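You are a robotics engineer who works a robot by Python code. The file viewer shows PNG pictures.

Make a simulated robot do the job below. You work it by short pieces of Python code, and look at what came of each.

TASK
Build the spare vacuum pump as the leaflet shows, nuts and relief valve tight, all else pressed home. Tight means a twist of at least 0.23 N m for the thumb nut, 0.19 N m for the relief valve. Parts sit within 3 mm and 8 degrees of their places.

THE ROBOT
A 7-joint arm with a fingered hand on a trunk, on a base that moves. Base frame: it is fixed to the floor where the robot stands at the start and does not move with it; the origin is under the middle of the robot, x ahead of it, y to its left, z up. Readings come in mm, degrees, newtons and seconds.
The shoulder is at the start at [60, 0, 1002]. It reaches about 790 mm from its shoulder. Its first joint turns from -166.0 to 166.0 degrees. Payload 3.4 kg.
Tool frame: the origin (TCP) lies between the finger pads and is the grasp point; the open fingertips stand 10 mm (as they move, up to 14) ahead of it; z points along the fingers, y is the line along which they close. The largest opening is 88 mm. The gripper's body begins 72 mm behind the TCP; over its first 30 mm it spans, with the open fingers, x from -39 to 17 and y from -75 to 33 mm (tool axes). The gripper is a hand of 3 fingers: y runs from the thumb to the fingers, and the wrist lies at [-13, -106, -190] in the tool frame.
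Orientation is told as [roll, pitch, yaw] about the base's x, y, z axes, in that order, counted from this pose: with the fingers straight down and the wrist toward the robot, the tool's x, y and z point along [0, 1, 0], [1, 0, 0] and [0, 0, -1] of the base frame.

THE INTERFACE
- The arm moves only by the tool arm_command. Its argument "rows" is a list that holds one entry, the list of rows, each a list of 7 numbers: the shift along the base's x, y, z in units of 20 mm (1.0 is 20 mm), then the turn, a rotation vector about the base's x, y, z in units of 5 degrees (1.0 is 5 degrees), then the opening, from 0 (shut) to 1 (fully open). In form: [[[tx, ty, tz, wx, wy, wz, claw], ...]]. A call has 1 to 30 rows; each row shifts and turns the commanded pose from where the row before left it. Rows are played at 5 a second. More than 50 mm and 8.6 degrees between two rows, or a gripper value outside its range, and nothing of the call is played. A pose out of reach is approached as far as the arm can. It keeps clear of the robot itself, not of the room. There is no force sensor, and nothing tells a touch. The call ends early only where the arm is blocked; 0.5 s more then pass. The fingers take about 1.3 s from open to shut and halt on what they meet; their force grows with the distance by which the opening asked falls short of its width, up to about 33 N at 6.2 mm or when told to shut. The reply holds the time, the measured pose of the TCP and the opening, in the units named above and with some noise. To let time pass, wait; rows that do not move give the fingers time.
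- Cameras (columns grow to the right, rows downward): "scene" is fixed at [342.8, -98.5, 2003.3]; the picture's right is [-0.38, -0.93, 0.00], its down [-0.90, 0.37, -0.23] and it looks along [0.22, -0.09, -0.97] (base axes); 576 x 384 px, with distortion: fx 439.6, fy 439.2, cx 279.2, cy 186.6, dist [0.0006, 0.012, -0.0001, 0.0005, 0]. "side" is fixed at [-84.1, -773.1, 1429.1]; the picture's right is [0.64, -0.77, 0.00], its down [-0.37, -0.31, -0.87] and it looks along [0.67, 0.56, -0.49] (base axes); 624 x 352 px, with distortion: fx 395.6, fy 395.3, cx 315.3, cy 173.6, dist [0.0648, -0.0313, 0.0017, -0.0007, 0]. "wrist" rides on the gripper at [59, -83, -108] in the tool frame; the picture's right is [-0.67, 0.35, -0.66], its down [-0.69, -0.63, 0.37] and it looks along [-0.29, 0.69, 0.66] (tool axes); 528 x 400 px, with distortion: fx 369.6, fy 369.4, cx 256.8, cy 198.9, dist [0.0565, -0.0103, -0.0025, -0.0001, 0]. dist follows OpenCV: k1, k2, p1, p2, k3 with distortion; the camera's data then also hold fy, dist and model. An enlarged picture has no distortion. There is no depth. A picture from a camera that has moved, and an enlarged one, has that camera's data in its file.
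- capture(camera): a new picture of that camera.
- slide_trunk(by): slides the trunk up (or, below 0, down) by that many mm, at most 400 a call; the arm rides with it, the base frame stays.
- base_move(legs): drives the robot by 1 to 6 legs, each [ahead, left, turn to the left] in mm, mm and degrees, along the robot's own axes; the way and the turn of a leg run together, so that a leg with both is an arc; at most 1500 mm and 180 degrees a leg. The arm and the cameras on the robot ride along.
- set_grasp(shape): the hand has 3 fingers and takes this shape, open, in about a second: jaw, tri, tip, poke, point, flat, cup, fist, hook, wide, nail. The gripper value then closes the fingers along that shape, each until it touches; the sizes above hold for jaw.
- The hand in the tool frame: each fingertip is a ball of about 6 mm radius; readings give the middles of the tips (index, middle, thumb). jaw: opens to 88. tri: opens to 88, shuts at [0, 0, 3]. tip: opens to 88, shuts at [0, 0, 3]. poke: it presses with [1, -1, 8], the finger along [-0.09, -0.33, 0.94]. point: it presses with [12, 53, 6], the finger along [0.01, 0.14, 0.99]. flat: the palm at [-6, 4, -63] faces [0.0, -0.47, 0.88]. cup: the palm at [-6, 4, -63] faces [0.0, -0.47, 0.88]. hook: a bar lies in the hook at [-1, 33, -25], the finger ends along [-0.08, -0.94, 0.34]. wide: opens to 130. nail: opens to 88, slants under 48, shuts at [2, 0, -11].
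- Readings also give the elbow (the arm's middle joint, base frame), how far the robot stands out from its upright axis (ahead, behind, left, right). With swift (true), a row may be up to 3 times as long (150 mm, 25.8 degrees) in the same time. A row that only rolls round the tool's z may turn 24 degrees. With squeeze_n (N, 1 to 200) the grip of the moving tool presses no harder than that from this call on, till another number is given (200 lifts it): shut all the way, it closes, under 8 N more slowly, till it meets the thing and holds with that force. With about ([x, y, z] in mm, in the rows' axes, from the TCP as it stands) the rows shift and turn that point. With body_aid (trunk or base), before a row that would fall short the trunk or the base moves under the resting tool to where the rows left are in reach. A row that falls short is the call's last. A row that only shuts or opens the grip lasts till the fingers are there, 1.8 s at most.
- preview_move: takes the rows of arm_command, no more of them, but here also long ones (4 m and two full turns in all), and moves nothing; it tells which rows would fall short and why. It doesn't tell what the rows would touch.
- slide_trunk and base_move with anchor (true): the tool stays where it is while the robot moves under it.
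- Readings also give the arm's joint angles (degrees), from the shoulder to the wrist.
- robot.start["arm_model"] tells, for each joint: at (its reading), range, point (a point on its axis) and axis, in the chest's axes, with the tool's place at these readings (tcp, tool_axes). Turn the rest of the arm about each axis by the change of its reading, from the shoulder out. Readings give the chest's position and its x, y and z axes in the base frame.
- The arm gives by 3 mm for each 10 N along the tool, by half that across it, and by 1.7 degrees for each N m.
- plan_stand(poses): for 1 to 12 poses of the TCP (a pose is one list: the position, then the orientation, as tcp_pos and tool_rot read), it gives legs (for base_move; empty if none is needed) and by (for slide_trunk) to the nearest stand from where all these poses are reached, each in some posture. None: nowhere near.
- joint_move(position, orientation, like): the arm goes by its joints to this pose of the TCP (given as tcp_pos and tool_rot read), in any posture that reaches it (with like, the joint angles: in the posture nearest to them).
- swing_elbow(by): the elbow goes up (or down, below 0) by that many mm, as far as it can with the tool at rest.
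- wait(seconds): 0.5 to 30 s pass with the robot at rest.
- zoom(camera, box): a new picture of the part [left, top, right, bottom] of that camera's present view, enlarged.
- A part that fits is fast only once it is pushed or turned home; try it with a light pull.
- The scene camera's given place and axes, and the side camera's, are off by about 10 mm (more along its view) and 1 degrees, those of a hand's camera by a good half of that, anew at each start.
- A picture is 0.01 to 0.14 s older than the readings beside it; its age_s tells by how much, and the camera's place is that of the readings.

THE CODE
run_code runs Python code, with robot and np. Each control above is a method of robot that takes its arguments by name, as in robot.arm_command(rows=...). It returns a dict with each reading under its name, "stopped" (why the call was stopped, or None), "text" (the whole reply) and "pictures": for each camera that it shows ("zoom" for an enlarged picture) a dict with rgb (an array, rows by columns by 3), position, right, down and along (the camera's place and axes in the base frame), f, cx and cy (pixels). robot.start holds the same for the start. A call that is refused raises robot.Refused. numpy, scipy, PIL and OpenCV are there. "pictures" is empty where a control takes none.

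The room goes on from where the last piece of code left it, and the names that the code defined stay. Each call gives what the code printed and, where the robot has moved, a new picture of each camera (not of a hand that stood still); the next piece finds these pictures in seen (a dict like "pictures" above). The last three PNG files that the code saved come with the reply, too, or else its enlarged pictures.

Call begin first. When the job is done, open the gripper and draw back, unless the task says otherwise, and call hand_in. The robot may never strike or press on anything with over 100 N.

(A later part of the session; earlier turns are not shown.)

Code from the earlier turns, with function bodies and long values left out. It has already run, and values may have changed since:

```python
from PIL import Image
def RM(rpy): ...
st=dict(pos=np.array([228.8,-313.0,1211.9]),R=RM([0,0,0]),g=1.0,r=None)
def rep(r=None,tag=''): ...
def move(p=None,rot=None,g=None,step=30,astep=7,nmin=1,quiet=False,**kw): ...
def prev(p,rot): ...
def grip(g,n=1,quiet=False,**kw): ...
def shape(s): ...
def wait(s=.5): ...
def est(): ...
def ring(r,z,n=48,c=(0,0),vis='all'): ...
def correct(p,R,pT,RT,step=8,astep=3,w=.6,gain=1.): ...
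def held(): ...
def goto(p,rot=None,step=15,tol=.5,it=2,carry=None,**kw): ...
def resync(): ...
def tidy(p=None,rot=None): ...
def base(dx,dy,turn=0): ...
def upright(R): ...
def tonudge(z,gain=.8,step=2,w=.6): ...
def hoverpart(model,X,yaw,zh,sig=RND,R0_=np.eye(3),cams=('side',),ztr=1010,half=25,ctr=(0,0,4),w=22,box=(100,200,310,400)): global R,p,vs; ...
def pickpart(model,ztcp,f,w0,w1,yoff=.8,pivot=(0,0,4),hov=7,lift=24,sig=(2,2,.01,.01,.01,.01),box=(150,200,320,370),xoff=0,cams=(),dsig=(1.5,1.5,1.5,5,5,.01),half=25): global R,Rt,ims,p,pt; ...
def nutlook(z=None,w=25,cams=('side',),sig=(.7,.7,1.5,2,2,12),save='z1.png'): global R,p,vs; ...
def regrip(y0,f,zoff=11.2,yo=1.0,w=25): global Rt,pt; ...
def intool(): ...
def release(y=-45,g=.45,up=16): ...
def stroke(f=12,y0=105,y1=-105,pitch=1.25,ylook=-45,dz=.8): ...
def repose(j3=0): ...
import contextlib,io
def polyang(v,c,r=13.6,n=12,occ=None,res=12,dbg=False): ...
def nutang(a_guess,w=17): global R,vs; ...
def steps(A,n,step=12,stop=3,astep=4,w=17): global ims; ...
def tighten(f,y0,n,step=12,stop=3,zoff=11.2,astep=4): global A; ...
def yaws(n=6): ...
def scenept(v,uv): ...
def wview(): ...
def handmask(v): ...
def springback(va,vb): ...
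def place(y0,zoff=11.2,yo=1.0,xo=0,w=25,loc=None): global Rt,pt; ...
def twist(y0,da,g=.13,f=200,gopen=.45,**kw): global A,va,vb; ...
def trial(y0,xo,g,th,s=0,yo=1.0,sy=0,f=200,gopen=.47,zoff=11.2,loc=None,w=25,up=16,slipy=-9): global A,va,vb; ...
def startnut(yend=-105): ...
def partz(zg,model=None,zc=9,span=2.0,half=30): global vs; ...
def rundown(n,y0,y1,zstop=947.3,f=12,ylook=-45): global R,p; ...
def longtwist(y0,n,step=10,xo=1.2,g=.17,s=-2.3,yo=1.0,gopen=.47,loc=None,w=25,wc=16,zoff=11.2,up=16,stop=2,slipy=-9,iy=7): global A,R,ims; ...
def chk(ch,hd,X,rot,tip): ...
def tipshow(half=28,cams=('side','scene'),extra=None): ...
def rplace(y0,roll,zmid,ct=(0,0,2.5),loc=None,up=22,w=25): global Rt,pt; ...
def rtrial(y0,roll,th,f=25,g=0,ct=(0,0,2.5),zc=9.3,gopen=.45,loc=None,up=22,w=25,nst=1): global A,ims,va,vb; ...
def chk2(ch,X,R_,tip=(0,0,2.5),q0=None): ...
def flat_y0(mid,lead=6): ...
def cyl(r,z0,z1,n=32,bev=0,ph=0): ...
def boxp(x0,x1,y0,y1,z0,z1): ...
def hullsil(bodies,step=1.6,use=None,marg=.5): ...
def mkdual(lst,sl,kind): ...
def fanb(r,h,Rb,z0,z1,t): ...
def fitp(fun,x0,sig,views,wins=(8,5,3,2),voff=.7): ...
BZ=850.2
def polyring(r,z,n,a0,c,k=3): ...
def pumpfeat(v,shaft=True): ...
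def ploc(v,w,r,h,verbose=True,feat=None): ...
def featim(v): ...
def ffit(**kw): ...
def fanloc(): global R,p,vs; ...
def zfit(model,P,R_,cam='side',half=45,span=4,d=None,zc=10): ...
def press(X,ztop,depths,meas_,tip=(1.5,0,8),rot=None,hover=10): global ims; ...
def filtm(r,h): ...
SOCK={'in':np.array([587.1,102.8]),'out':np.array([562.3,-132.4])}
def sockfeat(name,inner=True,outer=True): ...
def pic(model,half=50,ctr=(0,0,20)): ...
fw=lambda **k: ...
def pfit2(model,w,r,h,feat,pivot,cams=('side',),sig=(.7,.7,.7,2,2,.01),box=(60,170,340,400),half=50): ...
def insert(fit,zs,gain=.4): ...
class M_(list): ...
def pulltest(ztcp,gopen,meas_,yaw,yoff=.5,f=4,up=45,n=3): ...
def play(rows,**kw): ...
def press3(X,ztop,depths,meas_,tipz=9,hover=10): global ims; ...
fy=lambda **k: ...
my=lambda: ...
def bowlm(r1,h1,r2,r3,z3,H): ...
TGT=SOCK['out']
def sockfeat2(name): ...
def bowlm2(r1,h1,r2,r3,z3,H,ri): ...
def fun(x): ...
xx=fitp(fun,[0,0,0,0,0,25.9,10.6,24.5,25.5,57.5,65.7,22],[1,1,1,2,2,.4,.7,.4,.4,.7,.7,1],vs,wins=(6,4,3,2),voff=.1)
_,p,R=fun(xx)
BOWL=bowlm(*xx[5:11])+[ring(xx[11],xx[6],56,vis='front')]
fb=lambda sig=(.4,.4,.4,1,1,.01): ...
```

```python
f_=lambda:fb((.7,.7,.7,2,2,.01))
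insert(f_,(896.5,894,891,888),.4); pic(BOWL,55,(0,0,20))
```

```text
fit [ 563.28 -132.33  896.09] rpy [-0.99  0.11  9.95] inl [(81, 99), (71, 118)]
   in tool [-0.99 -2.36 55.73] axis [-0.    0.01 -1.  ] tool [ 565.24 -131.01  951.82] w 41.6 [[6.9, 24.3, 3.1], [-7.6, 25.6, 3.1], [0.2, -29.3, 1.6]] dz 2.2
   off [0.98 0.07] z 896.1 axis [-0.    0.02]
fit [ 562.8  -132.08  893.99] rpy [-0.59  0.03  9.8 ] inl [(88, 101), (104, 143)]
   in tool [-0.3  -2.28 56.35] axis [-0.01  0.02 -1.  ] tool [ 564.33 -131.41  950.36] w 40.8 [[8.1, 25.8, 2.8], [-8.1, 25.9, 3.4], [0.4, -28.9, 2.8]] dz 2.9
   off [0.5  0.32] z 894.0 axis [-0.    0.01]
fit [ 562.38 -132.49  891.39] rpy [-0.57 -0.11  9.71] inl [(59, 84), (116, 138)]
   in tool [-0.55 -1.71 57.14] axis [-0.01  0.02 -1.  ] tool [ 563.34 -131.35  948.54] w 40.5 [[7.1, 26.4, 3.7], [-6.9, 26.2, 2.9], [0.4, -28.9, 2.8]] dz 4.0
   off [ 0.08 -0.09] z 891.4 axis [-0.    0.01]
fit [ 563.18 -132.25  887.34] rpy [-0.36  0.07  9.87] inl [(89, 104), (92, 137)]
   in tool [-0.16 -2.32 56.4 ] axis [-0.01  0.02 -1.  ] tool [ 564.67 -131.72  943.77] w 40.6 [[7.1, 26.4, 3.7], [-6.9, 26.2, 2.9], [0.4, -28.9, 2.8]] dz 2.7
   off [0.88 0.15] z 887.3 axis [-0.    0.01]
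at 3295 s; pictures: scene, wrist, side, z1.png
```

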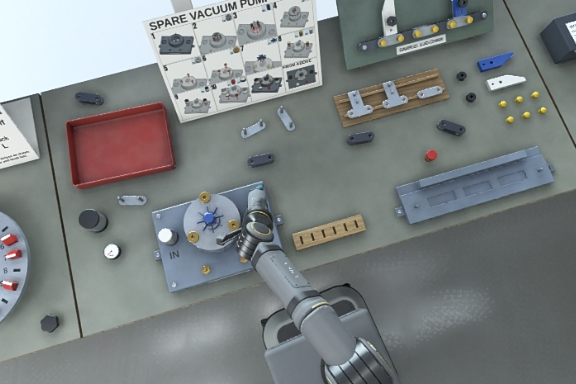

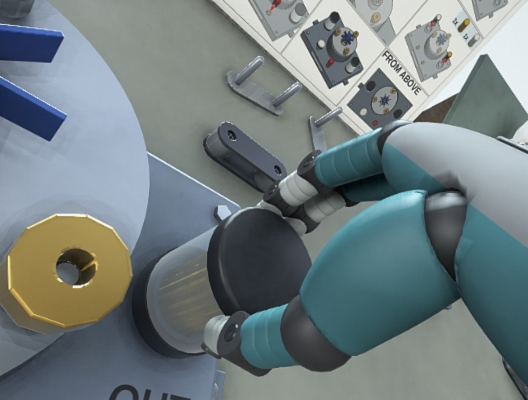

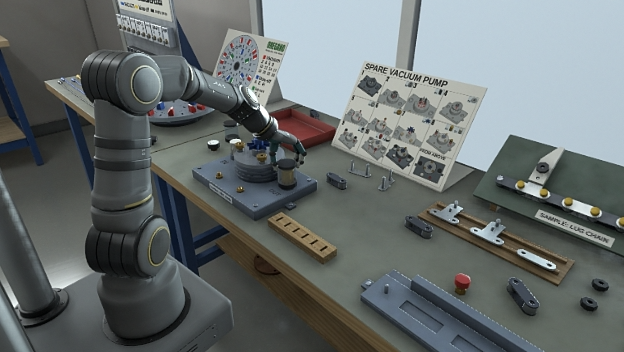

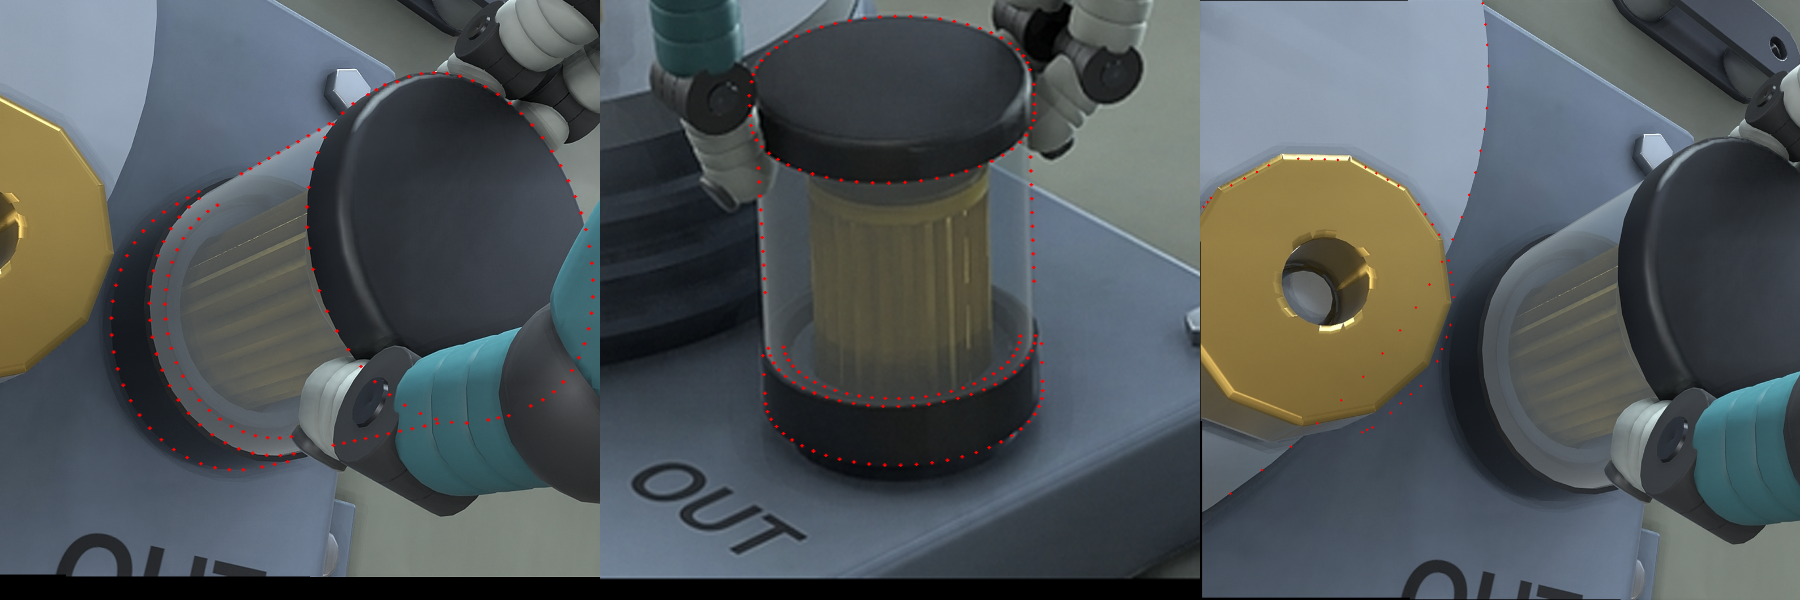

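```python
insert(f_,(884.5,882),.2)
for i in range(2): move(st['pos']+[0,0,-2],step=2,quiet=True); wait(.6); f_()
pic(BOWL,55,(0,0,20))
```

```text
fit [ 562.31 -132.04  884.89] rpy [-0.52  0.02  9.72] inl [(88, 105), (101, 125)]
   in tool [-0.33 -1.89 56.68] axis [-0.01  0.02 -1.  ] tool [ 563.38 -131.11  941.58] w 40.5 [[7.1, 26.4, 3.7], [-6.9, 26.2, 2.9], [0.4, -28.9, 2.8]] dz 3.3
   off [0.01 0.36] z 884.9 axis [-0.    0.01]
fit [ 562.03 -132.52  882.41] rpy [-0.27  0.21  9.84] inl [(60, 75), (129, 141)]
   in tool [-0.93 -1.44 58.29] axis [-0.01  0.02 -1.  ] tool [ 562.99 -130.87  940.69] w 40.5 [[7.1, 26.4, 3.7], [-6.9, 26.2, 2.9], [0.4, -28.9, 2.8]] dz 5.3
   off [-0.27 -0.12] z 882.4 axis [0. 0.]
fit [ 563.71 -132.15  881.56] rpy [0.02 0.09 9.99] inl [(75, 92), (86, 139)]
   in tool [ 0.05 -2.4  55.88] axis [-0.02  0.02 -1.  ] tool [ 565.22 -131.9   937.46] w 40.6 [[6.8, 25.9, 4.2], [-6.9, 26.2, 2.9], [-0.1, -29.5, 1.8]] dz 4.1
   off [1.41 0.25] z 881.6 axis [ 0. -0.]
fit [ 563.67 -132.07  881.59] rpy [ 0.05  0.07 10.  ] inl [(73, 91), (80, 140)]
   in tool [ 0.12 -2.25 55.47] axis [-0.02  0.02 -1.  ] tool [ 564.95 -131.89  937.09] w 41.0 [[6.8, 25.9, 4.2], [-6.9, 26.2, 2.9], [-0.1, -29.5, 1.8]] dz 5.7
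   off [1.37 0.33] z 881.6 axis [ 0. -0.]
at 3300 s; pictures: scene, wrist, side, z1.png
```

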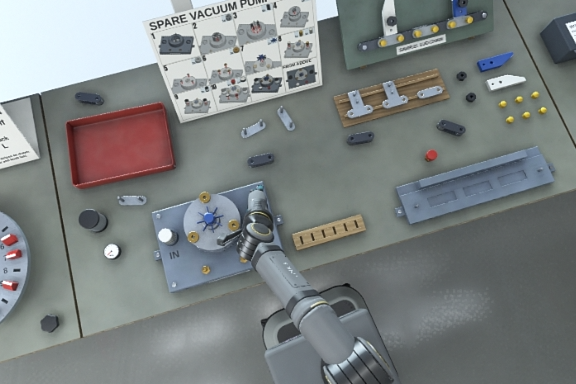

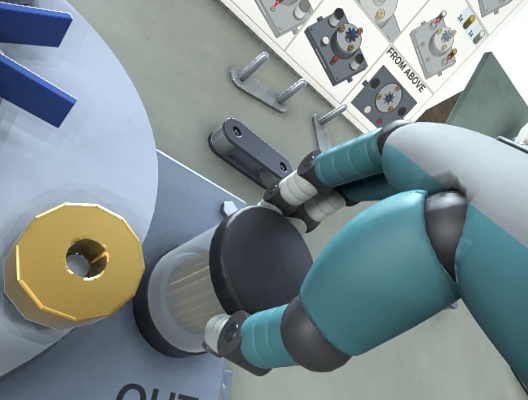

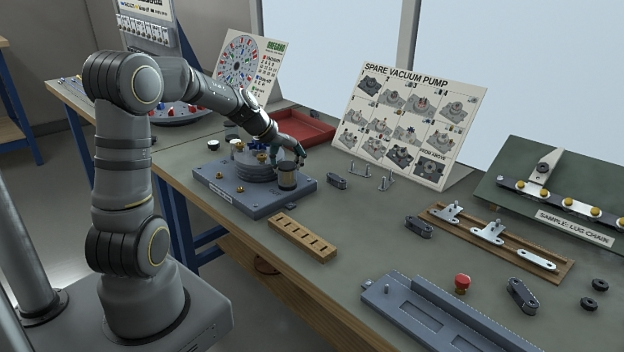

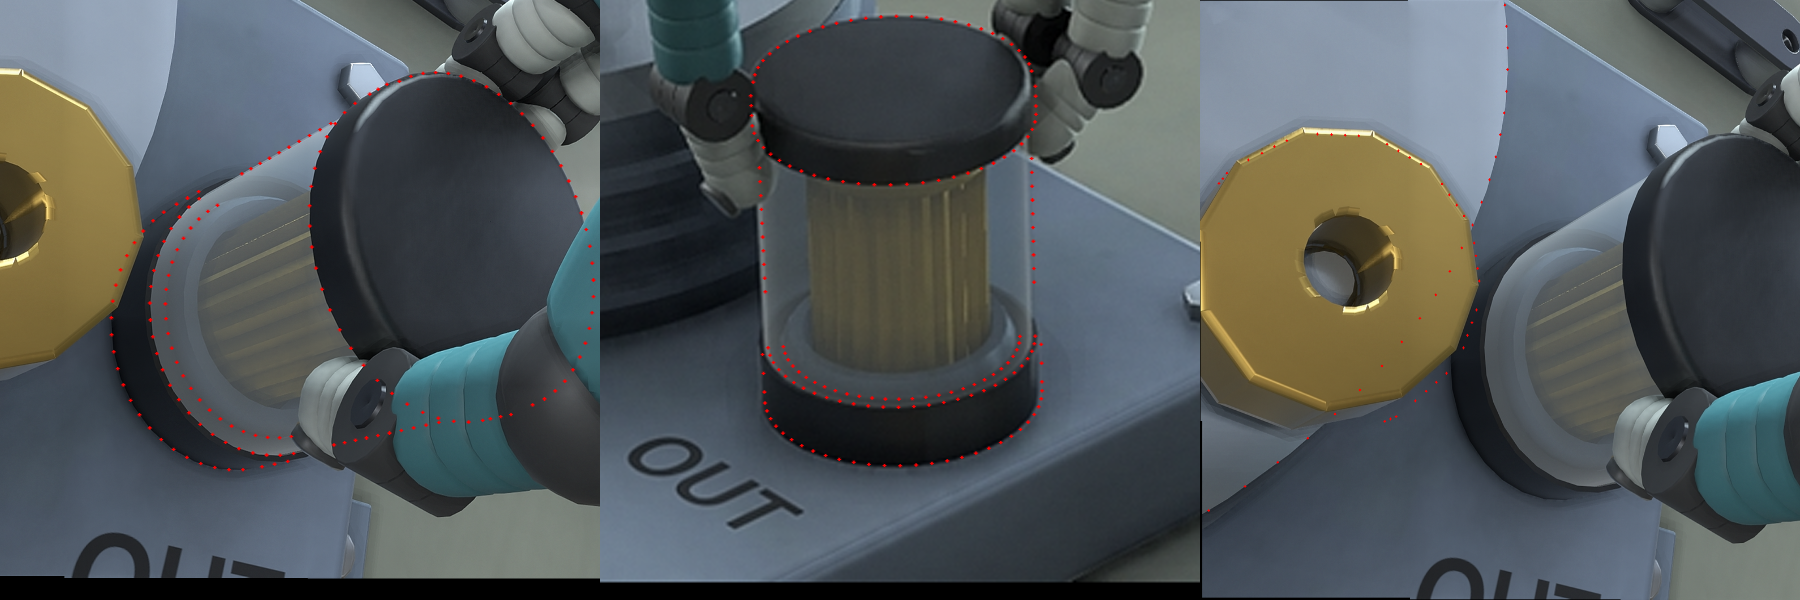

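```python
move(st['pos']+[0,0,2.5],quiet=True); grip(.78); wait(.5); move(st['pos']+[0,0,35],step=8,quiet=True); move([*TGT,1005],[0,0,-20],quiet=True); wait(); resync(); shape('poke'); wait(.5)
Pb=np.r_[TGT,882.2]; mb=lambda:zfit(M_(BOWL[:2]+BOWL[4:5]),Pb,np.eye(3),zc=35,half=55)
press(TGT,948.4,(1,4,6,7.5),mb)
pulltest(940,.78,mb,-25,f=4)
```

```text
grip 0.78 w 70.0 [[7.0, 40.2, 4.8], [-7.1, 40.5, 3.2], [0.2, -42.0, 2.8]]
poke 0.0 [[1.1, 5.0, 4.2], [-8.3, -2.9, -35.7], [9.1, 2.1, -32.5]]
goto [ 561.78 -133.8   966.4 ] at [ 561.63 -134.24  965.98] [ -0.09  -0.04 -20.03] cmd [ 561.73 -133.76  966.4 ] w 0.0 J [-27, 5, -14, 111, -32, 37, 55]
before 882.25
depth 1 tool z 957.4 F 7 tip [2.1, 0.8, 2.6] xy [ 563.9 -130.5] part z 882.25
depth 4 tool z 957.2 F 16 tip [1.7, -0.2, 2.4] xy [ 562.5 -131.2] part z 882.25
depth 6 tool z 956.3 F 20 tip [1.7, -0.2, 2.4] xy [ 563.1 -131.8] part z 882.25
depth 7.5 tool z 955.5 F 22 tip [2.0, -2.4, 2.0] xy [ 560.9 -130.8] part z 882.25
after 882.25
tri 80.8 [[5.7, 46.8, 2.3], [-8.5, 47.0, 4.0], [0.0, -46.1, 2.1]]
grip 0.78 w 68.0 [[6.6, 39.8, 3.3], [-7.5, 40.3, 3.5], [0.0, -40.5, 3.5]]
goto [ 561.85 -132.19  956.  ] at [ 561.37 -132.    955.83] [ -0.05  -0.09 -25.  ] cmd [ 560.98 -132.65  957.28] w 68.7 J [-28, 7, -13, 110, -36, 39, 64]
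grip 0 w 45.5 [[6.7, 28.7, 4.3], [-6.7, 28.3, 3.7], [0.2, -29.2, 3.0]]
part 882.25 [ 561.23 -133.67  941.83]
part 882.25 tool 941.8 pull N 4 44.9
part 885.7 tool 944.1 pull N 1 44.8
part 886.2 tool 944.8 pull N 2 44.6
grip 0.78 w 69.8 [[7.9, 40.2, 4.0], [-6.9, 39.5, 2.9], [0.4, -41.3, 3.2]]
after 882.25
at 3338 s; pictures: scene, wrist, side, z1.png
```

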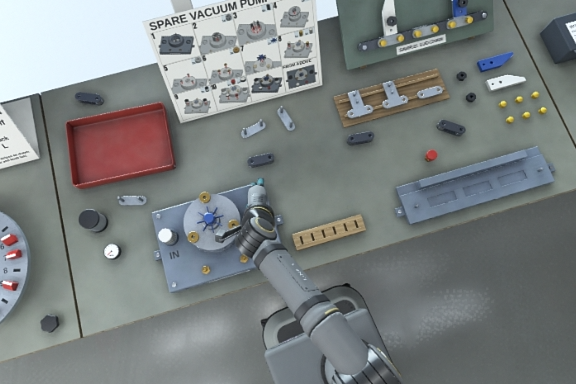

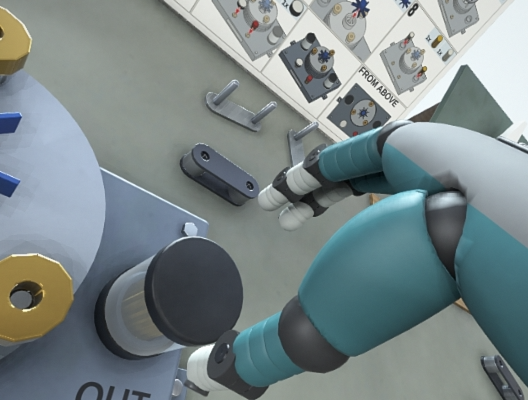

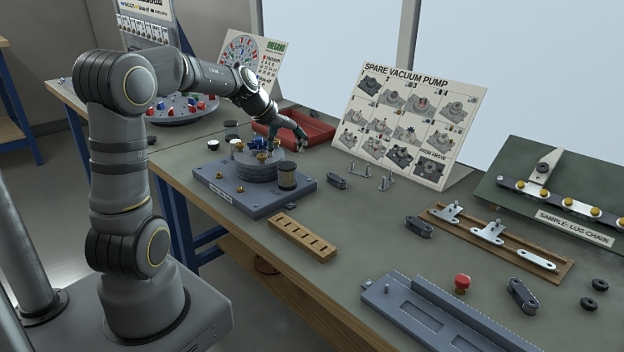

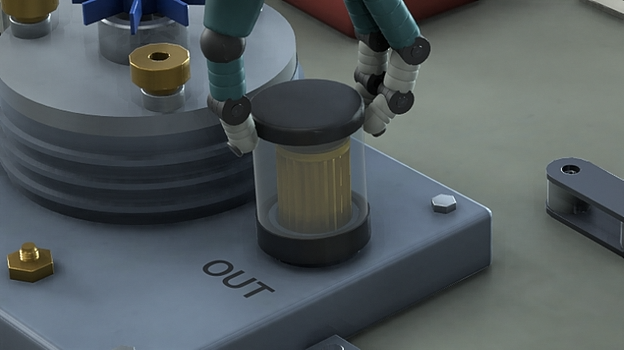

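```python
def pulltest(ztcp,gopen,meas_,yaw,yoff=.5,f=3,up=45,n=1,dz=1.0):
    move([*TGT,max(st['pos'][2],ztcp+up)],quiet=True); shape('tri'); grip(gopen); wait(.5)
    R_=RM([0,0,yaw]); goto([*(TGT-yoff*R_[:2,1]),ztcp+16],R_,step=8,it=1,tol=.7)
    move(st['pos']+[0,0,-16],step=3,quiet=True); wait(.6); t0=est()[0]; grip(0,squeeze_n=f); wait(.6); tp=est()[0]; d0=tp[2]-st['pos'][2]; print('part',meas_()[0],t0,tp)
    for i in range(n):
        move(st['pos']+[0,0,dz],step=1,quiet=True); wait(.6); z,d=meas_(); tp=est()[0]; print('part',z,'tool',tp[2].round(1),'pull N %.0f'%((d0-(tp[2]-st['pos'][2]))/.3),st['r']['grip_width'])
    Image.fromarray(d['rgb']).save('z1.png')
    move(st['pos']+[0,0,-dz*n],quiet=True); wait(.5); grip(gopen); wait(.5); move(st['pos']+[0,0,up],step=8,quiet=True); wait(.5); print('after',meas_()[0])
move([*TGT,1005],[0,0,-20],quiet=True); shape('poke'); wait(.5); press(TGT,948.4,(1,4,6,7.5),mb)
pulltest(940,.78,mb,-25,f=3,n=2,dz=.7)
```

```text
poke 0.1 [[1.1, 6.6, 3.9], [-8.3, -1.6, -35.1], [10.5, 0.9, -31.9]]
goto [ 561.79 -133.81  966.4 ] at [ 561.8  -134.06  966.94] [ -0.12  -0.05 -20.06] cmd [ 561.99 -134.47  966.39] w 0.1 J [-27, 5, -13, 111, -32, 37, 56]
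before 882.25
depth 1 tool z 957.6 F 7 tip [2.5, -1.1, 1.4] xy [ 562.2 -131.7] part z 882.25
depth 4 tool z 957.8 F 18 tip [2.0, 0.0, 2.0] xy [ 562.6 -131.5] part z 882.25
depth 6 tool z 956.9 F 22 tip [2.3, -1.3, 1.9] xy [ 562.4 -131.1] part z 882.25
OFF [0.4 0.6 9.3] None
depth 7.5 tool z 956.7 F 26 tip [2.3, -1.3, 1.9] xy [ 562.  -131.7] part z 882.25
after 882.25
tri 80.6 [[5.3, 44.3, 4.3], [-7.8, 45.3, 3.6], [0.6, -47.4, 2.0]]
grip 0.78 w 67.8 [[7.0, 40.3, 4.4], [-7.2, 38.7, 3.1], [-0.1, -38.0, 2.9]]
goto [ 561.85 -132.19  956.  ] at [ 561.58 -132.87  956.43] [ -0.05   0.1  -24.87] cmd [ 562.23 -132.06  956.5 ] w 67.8 J [-28, 7, -13, 110, -36, 39, 64]
grip 0 w 45.5 [[6.4, 29.7, 2.7], [-6.8, 29.3, 3.8], [0.4, -29.3, 3.4]]
part 882.25 [ 561.4  -131.11  940.22] [ 561.41 -131.6   939.82]
part 882.25 tool 940.7 pull N -1 45.6
part 882.25 tool 940.6 pull N 2 45.6
grip 0.78 w 70.3 [[8.1, 39.8, 3.1], [-7.0, 40.8, 3.4], [-0.3, -41.7, 2.9]]
after 882.25
at 3369 s; pictures: scene, wrist, side, z1.png
```

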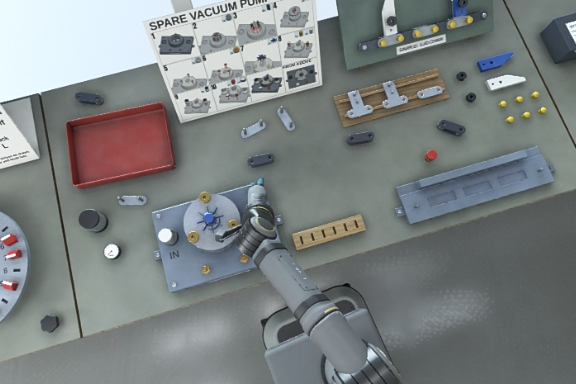

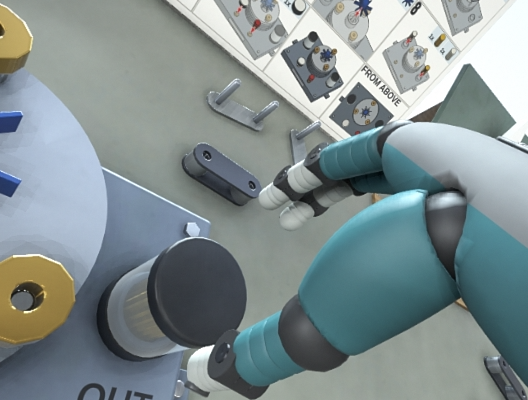

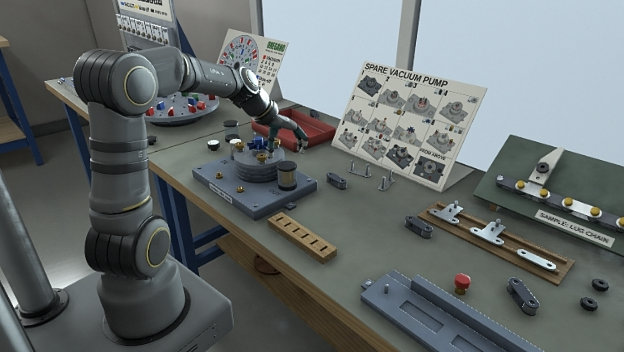

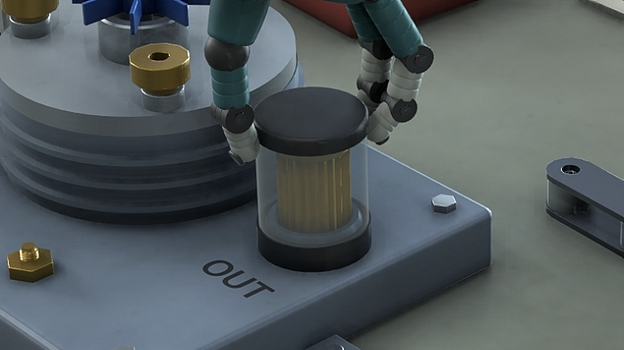

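```python
def pullramp(ztcp,gopen,meas_,yaw,yoff=.5,f=4,up=45,n=8,dz=.5,z0=None):
    move([*TGT,max(st['pos'][2],ztcp+up)],quiet=True)
    if st['r']['shape']!='tri': shape('tri')
    grip(gopen); wait(.5)
    R_=RM([0,0,yaw]); goto([*(TGT-yoff*R_[:2,1]),ztcp+16],R_,step=8,it=1,tol=.7)
    move(st['pos']+[0,0,-16],step=3,quiet=True); wait(.6); grip(0,squeeze_n=f); wait(.8); z0=meas_()[0]; va=wview(); c0=st['pos'][2]
    for i in range(n):
        move(st['pos']+[0,0,dz],step=1,quiet=True); wait(.7); z,d=meas_()
        with contextlib.redirect_stdout(io.StringIO()): s=springback(va,wview())
        print('cmd +%.1f tool +%.2f part +%.2f'%(st['pos'][2]-c0,s[2],z-z0))
        if z-z0>.8: break
    move([*st['pos'][:2],c0],quiet=True); wait(.5); grip(gopen); wait(.5); move(st['pos']+[0,0,up],step=8,quiet=True); wait(.5); print('after',meas_()[0])
pullramp(940,.78,mb,-25)
```

```text
grip 0.78 w 70.4 [[8.1, 39.8, 3.1], [-7.0, 40.8, 3.4], [-0.3, -41.7, 2.9]]
goto [ 561.85 -132.19  956.  ] at [ 562.21 -132.7   955.73] [ -0.06   0.11 -24.9 ] cmd [ 563.01 -132.06  956.98] w 70.4 J [-27, 7, -12, 110, -36, 39, 64]
grip 0 w 45.1 [[7.4, 25.2, 3.1], [-7.5, 26.2, 3.7], [0.1, -30.4, 3.5]]
cmd +0.5 tool +0.61 part +0.10
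cmd +1.0 tool +0.59 part +0.10
cmd +1.5 tool +0.48 part +0.10
cmd +2.0 tool +2.41 part +1.25
grip 0.78 w 66.0 [[8.0, 40.0, 2.6], [-7.3, 40.1, 3.2], [0.2, -40.7, 2.4]]
after 882.05
at 3388 s; pictures: scene, wrist, side, 12717_zoom.png, 12718_zoom.png, 12725_zoom.png
```

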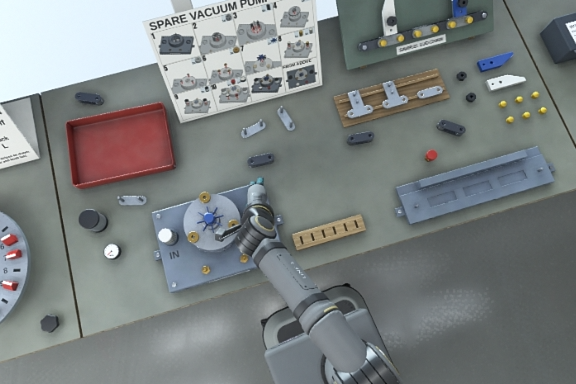

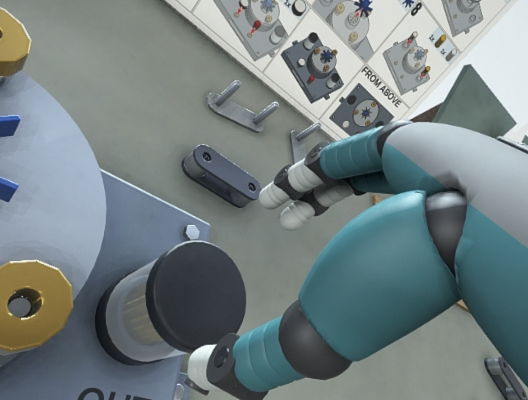

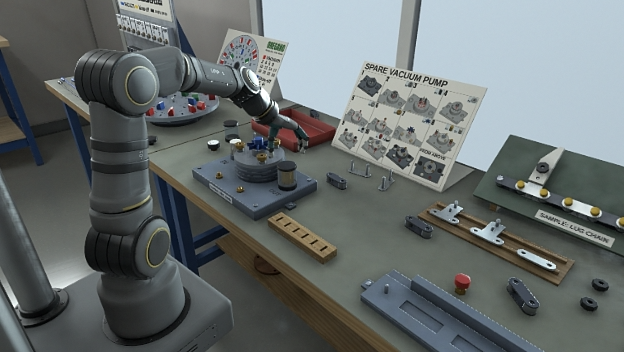

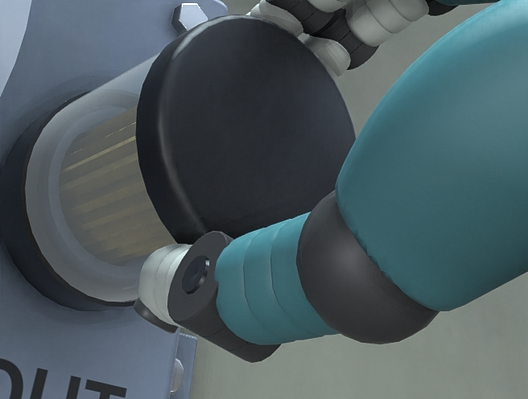

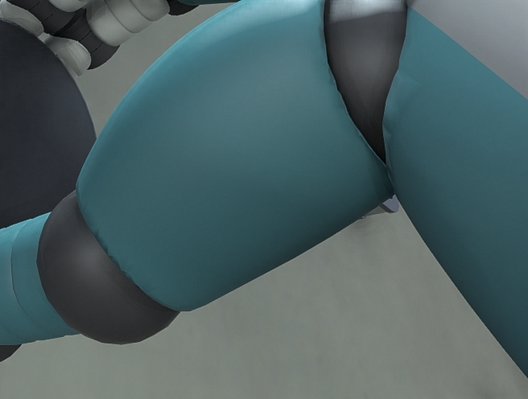

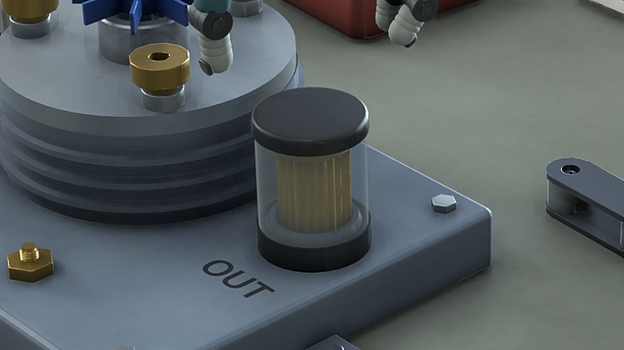

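```python
def pullramp(ztcp,gopen,meas_,yaw,yoff=.5,f=4,up=45,n=8,dz=.5,stop=1.5):
    move([*TGT,max(st['pos'][2],ztcp+up)],quiet=True)
    with contextlib.redirect_stdout(io.StringIO()):
        if st['r']['shape']!='tri': shape('tri')
        grip(gopen); wait(.5)
        R_=RM([0,0,yaw]); goto([*(TGT-yoff*R_[:2,1]),ztcp+16],R_,step=8,it=1,tol=.7)
        move(st['pos']+[0,0,-18],step=3,quiet=True); wait(.6); move(st['pos']+[0,0,2],step=1,quiet=True); wait(.6); zb=meas_()[0]; grip(0,squeeze_n=f); wait(.8); z0=meas_()[0]; va=wview(); c0=st['pos'][2]; L=[]
        for i in range(n):
            move(st['pos']+[0,0,dz],step=1,quiet=True); wait(.7); z,d=meas_(); s=springback(va,wview()); L.append((round(st['pos'][2]-c0,1),round(float(s[2]),2),round(float(z-z0),2)))
            if z-z0>stop: break
        move([*st['pos'][:2],c0+.7],quiet=True); wait(.5); grip(gopen); wait(.5); move(st['pos']+[0,0,up],step=8,quiet=True); wait(.5)
    print('before',zb,'gripped',z0,'(cmd,tool,part)',[tuple(map(float,k)) for k in L],'after',meas_()[0])
pullramp(940,.78,mb,-25)
grip(0,squeeze_n=8); wait(.8); press3(TGT,948.4,(2,6,10,13,15),mb)
pullramp(940,.78,mb,-25)
```

```text
before 882.05 gripped 881.85 (cmd,tool,part) [(0.5, 0.97, 0.4), (1.0, 0.81, 0.35), (1.5, 2.39, 1.5), (2.0, 3.24, 2.15)] after 881.9
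grip 0 w 0.0 [[7.3, 1.8, 3.4], [-6.8, 1.6, 2.5], [-0.7, -5.8, 2.9]]
goto [ 563.43 -132.98  967.4 ] at [ 564.   -133.07  967.9 ] [ -0.01   0.12 -24.82] cmd [ 564.76 -133.41  968.09] w 0.0 J [-26, 6, -12, 109, -34, 41, 62]
before 881.9
depth 2 tool [ 563.5 -132.5  958.1] F 9 [[6.8, 1.3, 3.0], [-6.8, 0.8, 3.1], [0.1, -3.6, 1.9]] part z 882.25
depth 6 tool [ 563.1 -132.7  957.5] F 20 [[6.8, 1.3, 3.0], [-6.8, 0.8, 3.1], [0.1, -3.6, 1.9]] part z 882.25
OFF [-0.5  0.2 10. ] None
depth 10 tool [ 563.4 -133.1  957.7] F 34 [[6.8, 1.3, 3.0], [-6.8, 0.8, 3.1], [0.1, -3.6, 1.9]] part z 882.25
OFF [-0.5  0.3 13. ] None
depth 13 tool [ 563.4 -133.   957.6] F 44 [[6.8, 1.3, 3.0], [-6.8, 0.8, 3.1], [0.1, -3.6, 1.9]] part z 882.25
after 882.25
before 882.25 gripped 882.25 (cmd,tool,part) [(0.5, 0.02, 0.0), (1.0, 0.01, 0.0), (1.5, 0.27, 0.0), (2.0, 0.55, 0.0), (2.5, 0.86, 0.0), (3.0, 0.88, 0.0), (3.5, 1.02, 0.0), (4.0, 1.6, 0.0)] after 882.25
at 3446 s; pictures: scene, wrist, side, z1.png
```

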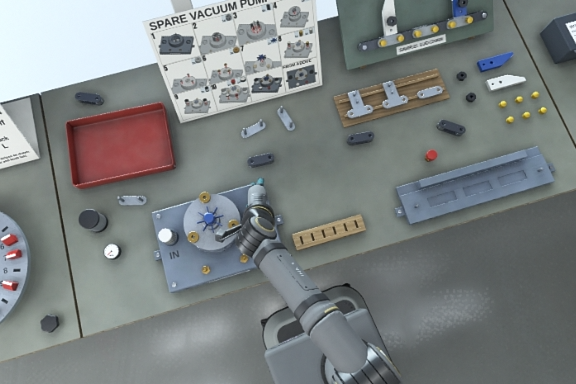

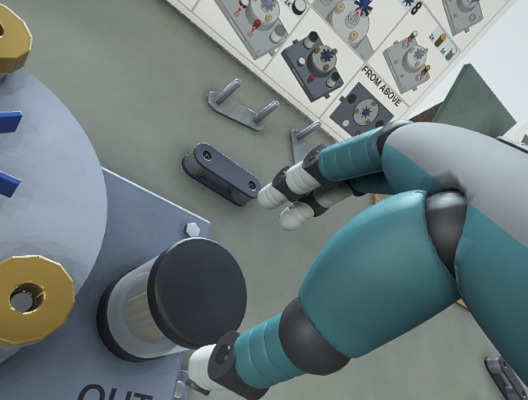

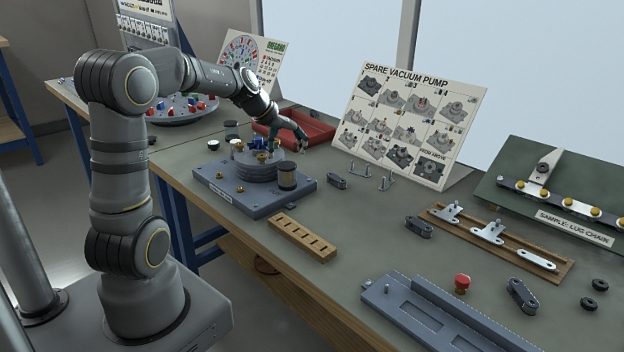

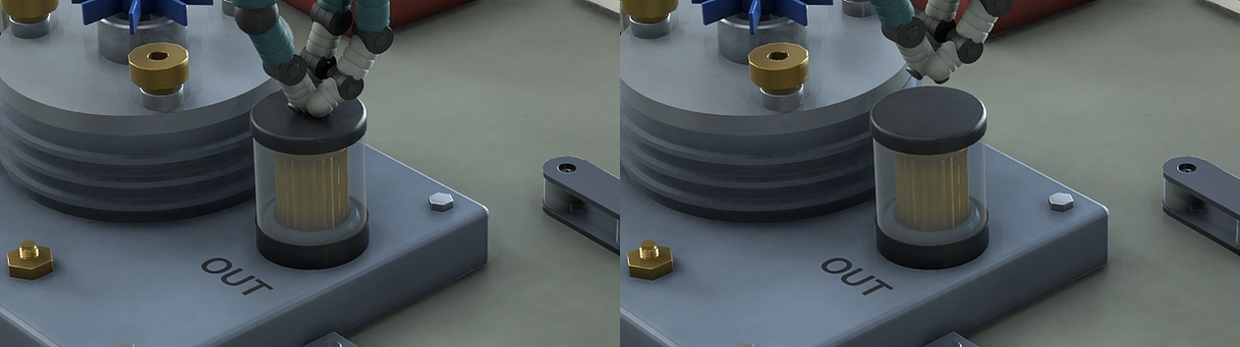

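```python
tidy([560,-190,1120]); base(25,250); print(prev([702,269,908],[0,0,-15]))
grip(.82); BOWL=bowlm(*xx[5:11])+[ring(xx[11],xx[6],56,vis='front')]
hoverpart(BOWL,[702,269,BZ],-15,950,sig=(4,4,.01,.01,.01,.01),half=55,ctr=(0,0,33),w=42,box=(40,140,340,400),ztr=1020)
```

```text
t 3449.2 pos [ 559.7 -189.2 1118. ] rot [-0.3, 0.2, 0.0] err [ 0.81  0.29 -1.05] [-0.12 -0.06  0.07] w 70.3 J [-18, -2, -18, 90, 0, 55, 0] stop None
chest [82.0, 46.5, 1002.3] [83.8, 44.7, 0.3] tcp [ 582.73   56.13 1118.69]
every row is in reach
fingertips at the last pose, as now bent (base frame): [[744.0, 267.0, 904.0], [740.0, 252.0, 904.0], [663.0, 280.0, 906.0]]
grip 0.82 w 73.6 [[7.0, 41.8, 4.1], [-7.0, 42.1, 4.6], [0.5, -42.9, 3.0]]
 t 3456.4 pos [703.  269.8 950.8] rot [-0.3, 0.0, -14.9] err [1.  0.8 0.8] [-0.29  0.08  0.1 ] w 73.8 J [-35, 44, -14, 59, -18, 52, 50] stop None
fit [704.91 271.3  850.2 ] rpy [-0.01 -0.   -0.  ] inl [(120, 135)]
at 3457 s; pictures: scene, wrist, side, z1.png
```

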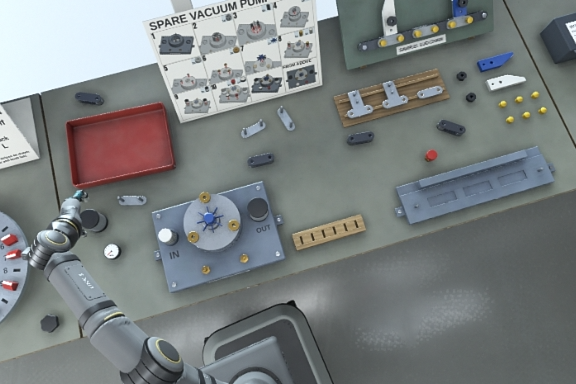

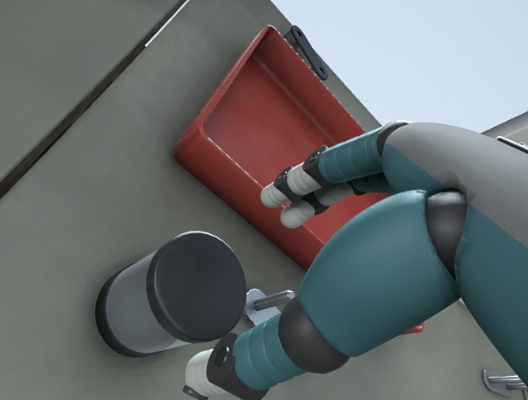

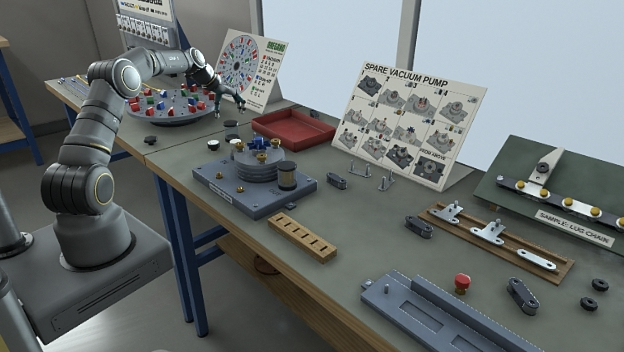

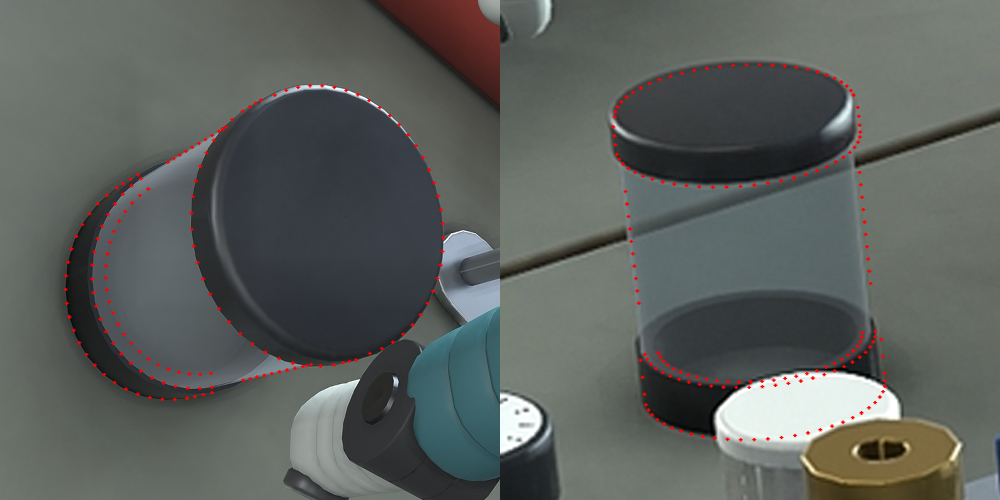

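```python
pickpart(BOWL,BZ+57,10,42,30,yoff=.3,pivot=(0,0,54),hov=22,lift=40,box=(70,150,340,400),cams=('side',),dsig=(1.5,1.5,1.5,4,4,.01),half=60)
assert p[2]>880
move([*st['pos'][:2],1030],step=10,quiet=True); TGT=SOCK['in']; move([*TGT,1030],[0,0,-20],step=15); wait(.5)
p,R=held(); correct(p,R,[*TGT,957],upright(R),step=10); rep()
fb=lambda sig=(.7,.7,.7,2,2,.01):pfit2(BOWL,30,[26.5],[(0,66)],sockfeat2('in'),(0,0,50),box=(20,150,340,400),half=62,sig=sig)
fb((1.5,1.5,1.5,3,3,.01)); fb(); pic(BOWL,65,(0,0,20))
```

```text
goto [704.62 271.38 929.2 ] at [704.84 272.05 928.99] [ -0.21   0.05 -14.98] cmd [704.05 270.88 928.51] w 73.8 J [-36, 45, -15, 60, -18, 49, 52]
  centre [0.01 0.67] z 850.2
  centre [-0.03  0.66] z 850.2
  centre [-0.81 -0.12] z 850.2
 t 3463.5 pos [705.3 272.4 906.5] rot [-0.3, 0.0, -14.9] err [ 1.27  0.46 -0.18] [-0.29  0.08  0.1 ] w 73.8 J [-36, 47, -15, 62, -19, 46, 53] stop None
grip 0 w 50.2 [[6.5, 32.7, 4.2], [-7.6, 27.8, 2.8], [0.1, -29.2, 3.2]]
fit [703.41 274.35 891.12] rpy [ 1.86 -0.24  0.  ] inl [(98, 116), (114, 141)]
   in tool [ 1.57 -1.05 55.02] axis [-0.04  0.   -1.  ] tool [704.1  272.77 946.14] w 42.3 [[7.4, 25.3, 2.6], [-7.8, 26.8, 3.1], [-0.1, -29.6, 2.1]] dz -0.5
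 t 3474.4 pos [ 586.4  102.5 1029.3] rot [-0.1, 0.0, -19.8] err [-0.7 -0.3 -0.7] [-0.09  0.03  0.2 ] w 42.0 J [-32, 1, -20, 103, -26, 46, 46] stop None
 t 3476.4 pos [ 588.5  104.2 1013. ] rot [-2.0, -0.1, -19.9] err [-0.35  0.79  0.04] [0.07 0.07 0.1 ] w 42.0 J [-33, 3, -20, 104, -28, 46, 48] stop None
fit [587.57 103.7  957.62] rpy [-0.68 -0.18 -5.07] inl [(106, 117), (128, 141)]
   in tool [ 1.31 -0.5  55.42] axis [-0.02 -0.01 -1.  ] tool [ 588.2   104.06 1013.05] w 42.0 [[7.1, 25.5, 2.8], [-7.6, 25.7, 2.5], [1.6, -28.6, 2.8]] dz 0.1
   off [0.47 0.9 ] z 957.6 axis [-0.    0.01]
fit [587.57 103.7  957.62] rpy [-0.68 -0.18 -5.07] inl [(106, 116), (129, 141)]
   in tool [ 1.31 -0.5  55.42] axis [-0.02 -0.01 -1.  ] tool [ 588.2   104.06 1013.05] w 42.0 [[7.1, 25.5, 2.8], [-7.6, 25.7, 2.5], [1.6, -28.6, 2.8]] dz 0.1
   off [0.47 0.9 ] z 957.6 axis [-0.    0.01]
at 3476 s; pictures: scene, wrist, side, z1.png
```

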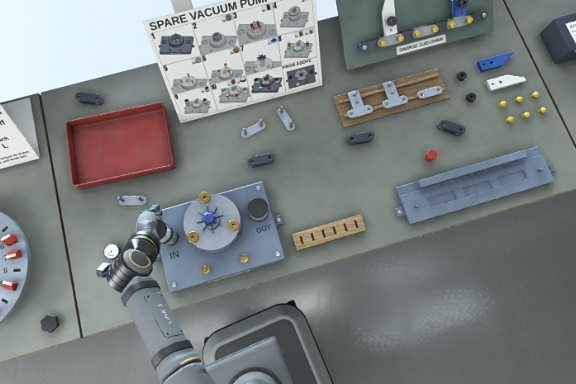

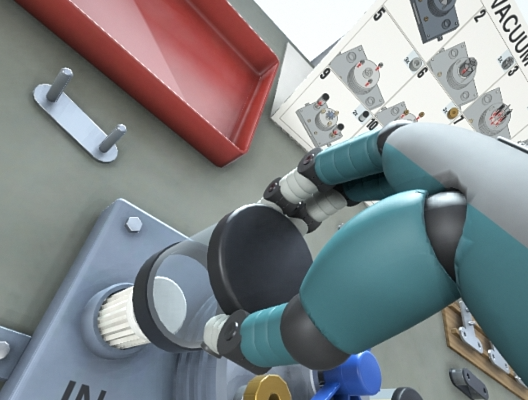

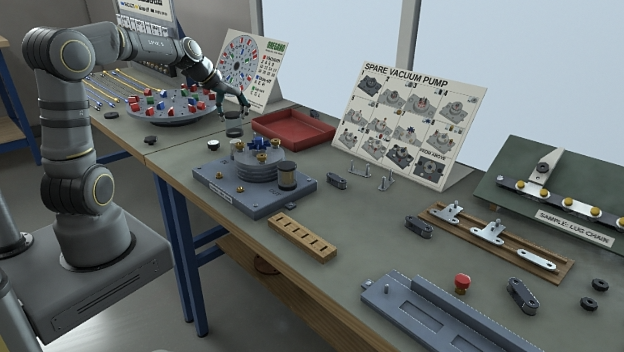

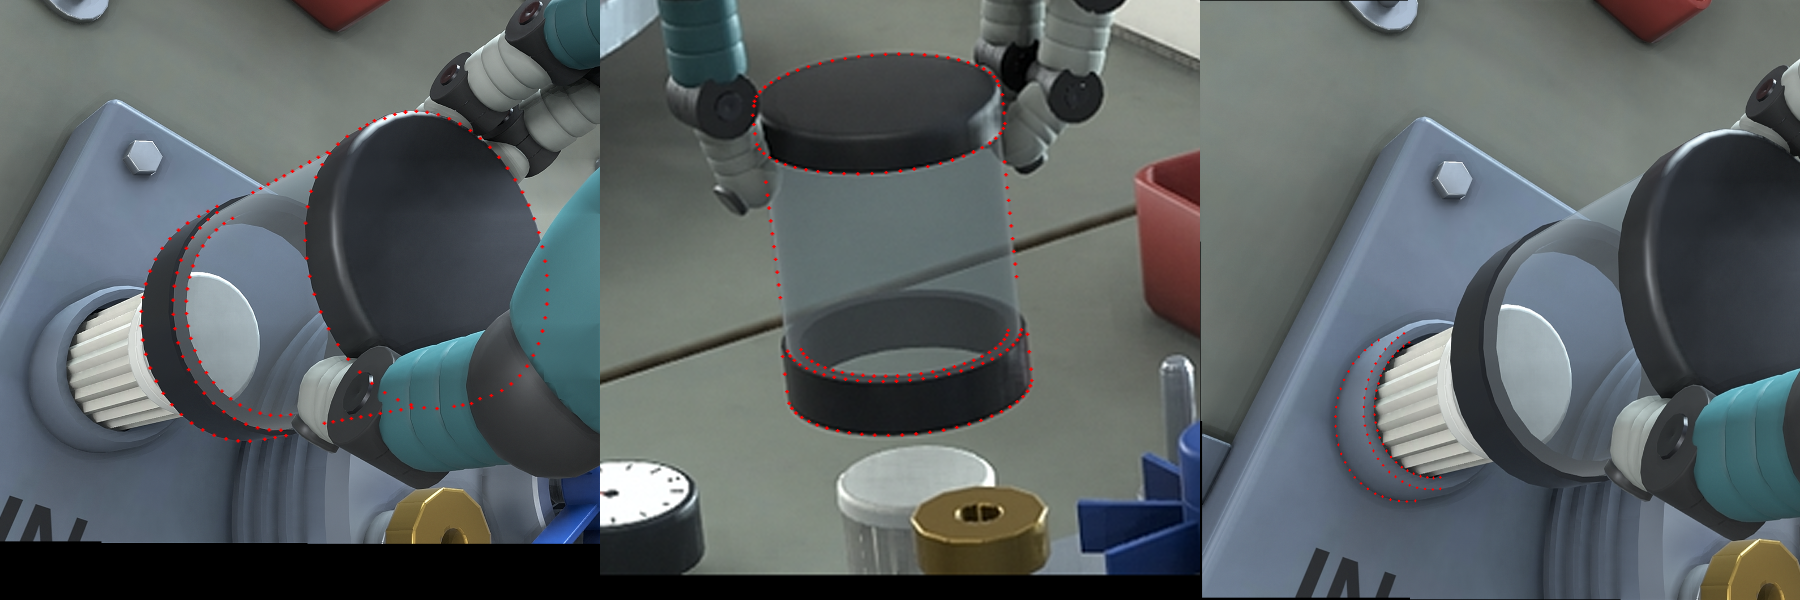

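```python
correct(p,R,[*TGT,942],upright(R),step=4); fb(); tonudge(925,.7,step=4); fb(); tonudge(910,.7,step=4); fb(); tonudge(901,.7,step=3); fb()
for i in range(2):
    if np.linalg.norm(p[:2]-TGT)>.55: tonudge(900.5,.6); fb()
pic(BOWL,55,(0,0,20))
```

```text
fit [587.64 102.11 942.35] rpy [-0.3  -0.32 -5.02] inl [(107, 120), (126, 133)]
   in tool [ 1.26 -0.47 55.53] axis [-0.02 -0.   -1.  ] tool [588.03 102.18 997.9 ] w 41.9 [[7.1, 25.5, 2.8], [-7.6, 25.7, 2.5], [1.6, -28.6, 2.8]] dz 0.6
   off [ 0.54 -0.69] z 942.4 axis [-0.01  0.01]
fit [586.62 102.36 924.95] rpy [-0.34 -0.18 -5.02] inl [(95, 113), (72, 92)]
   in tool [ 0.89 -0.39 55.73] axis [-0.02 -0.   -1.  ] tool [587.08 102.82 980.68] w 41.9 [[7.1, 25.5, 2.8], [-7.6, 25.7, 2.5], [-0.3, -29.0, 2.3]] dz 0.7
   off [-0.48 -0.44] z 924.9 axis [-0.    0.01]
fit [588.65 103.7  909.92] rpy [-0.33 -0.41 -5.03] inl [(95, 108), (84, 94)]
   in tool [ 1.4  -0.53 55.28] axis [-0.02 -0.01 -1.  ] tool [589.04 103.63 965.23] w 41.9 [[7.1, 25.5, 2.8], [-7.6, 25.7, 2.5], [1.2, -29.0, 1.9]] dz 0.2
   off [1.55 0.9 ] z 909.9 axis [-0.01  0.01]
fit [587.3  102.36 902.07] rpy [-0.27 -0.35 -4.99] inl [(89, 100), (85, 97)]
   in tool [ 1.4  -0.47 55.44] axis [-0.02 -0.01 -1.  ] tool [587.66 102.25 957.53] w 41.9 [[7.1, 25.5, 2.8], [-7.6, 25.7, 2.5], [1.2, -29.0, 1.9]] dz 1.4
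   off [ 0.2  -0.44] z 902.1 axis [-0.01  0.  ]
at 3484 s; pictures: scene, wrist, side, z1.png
```

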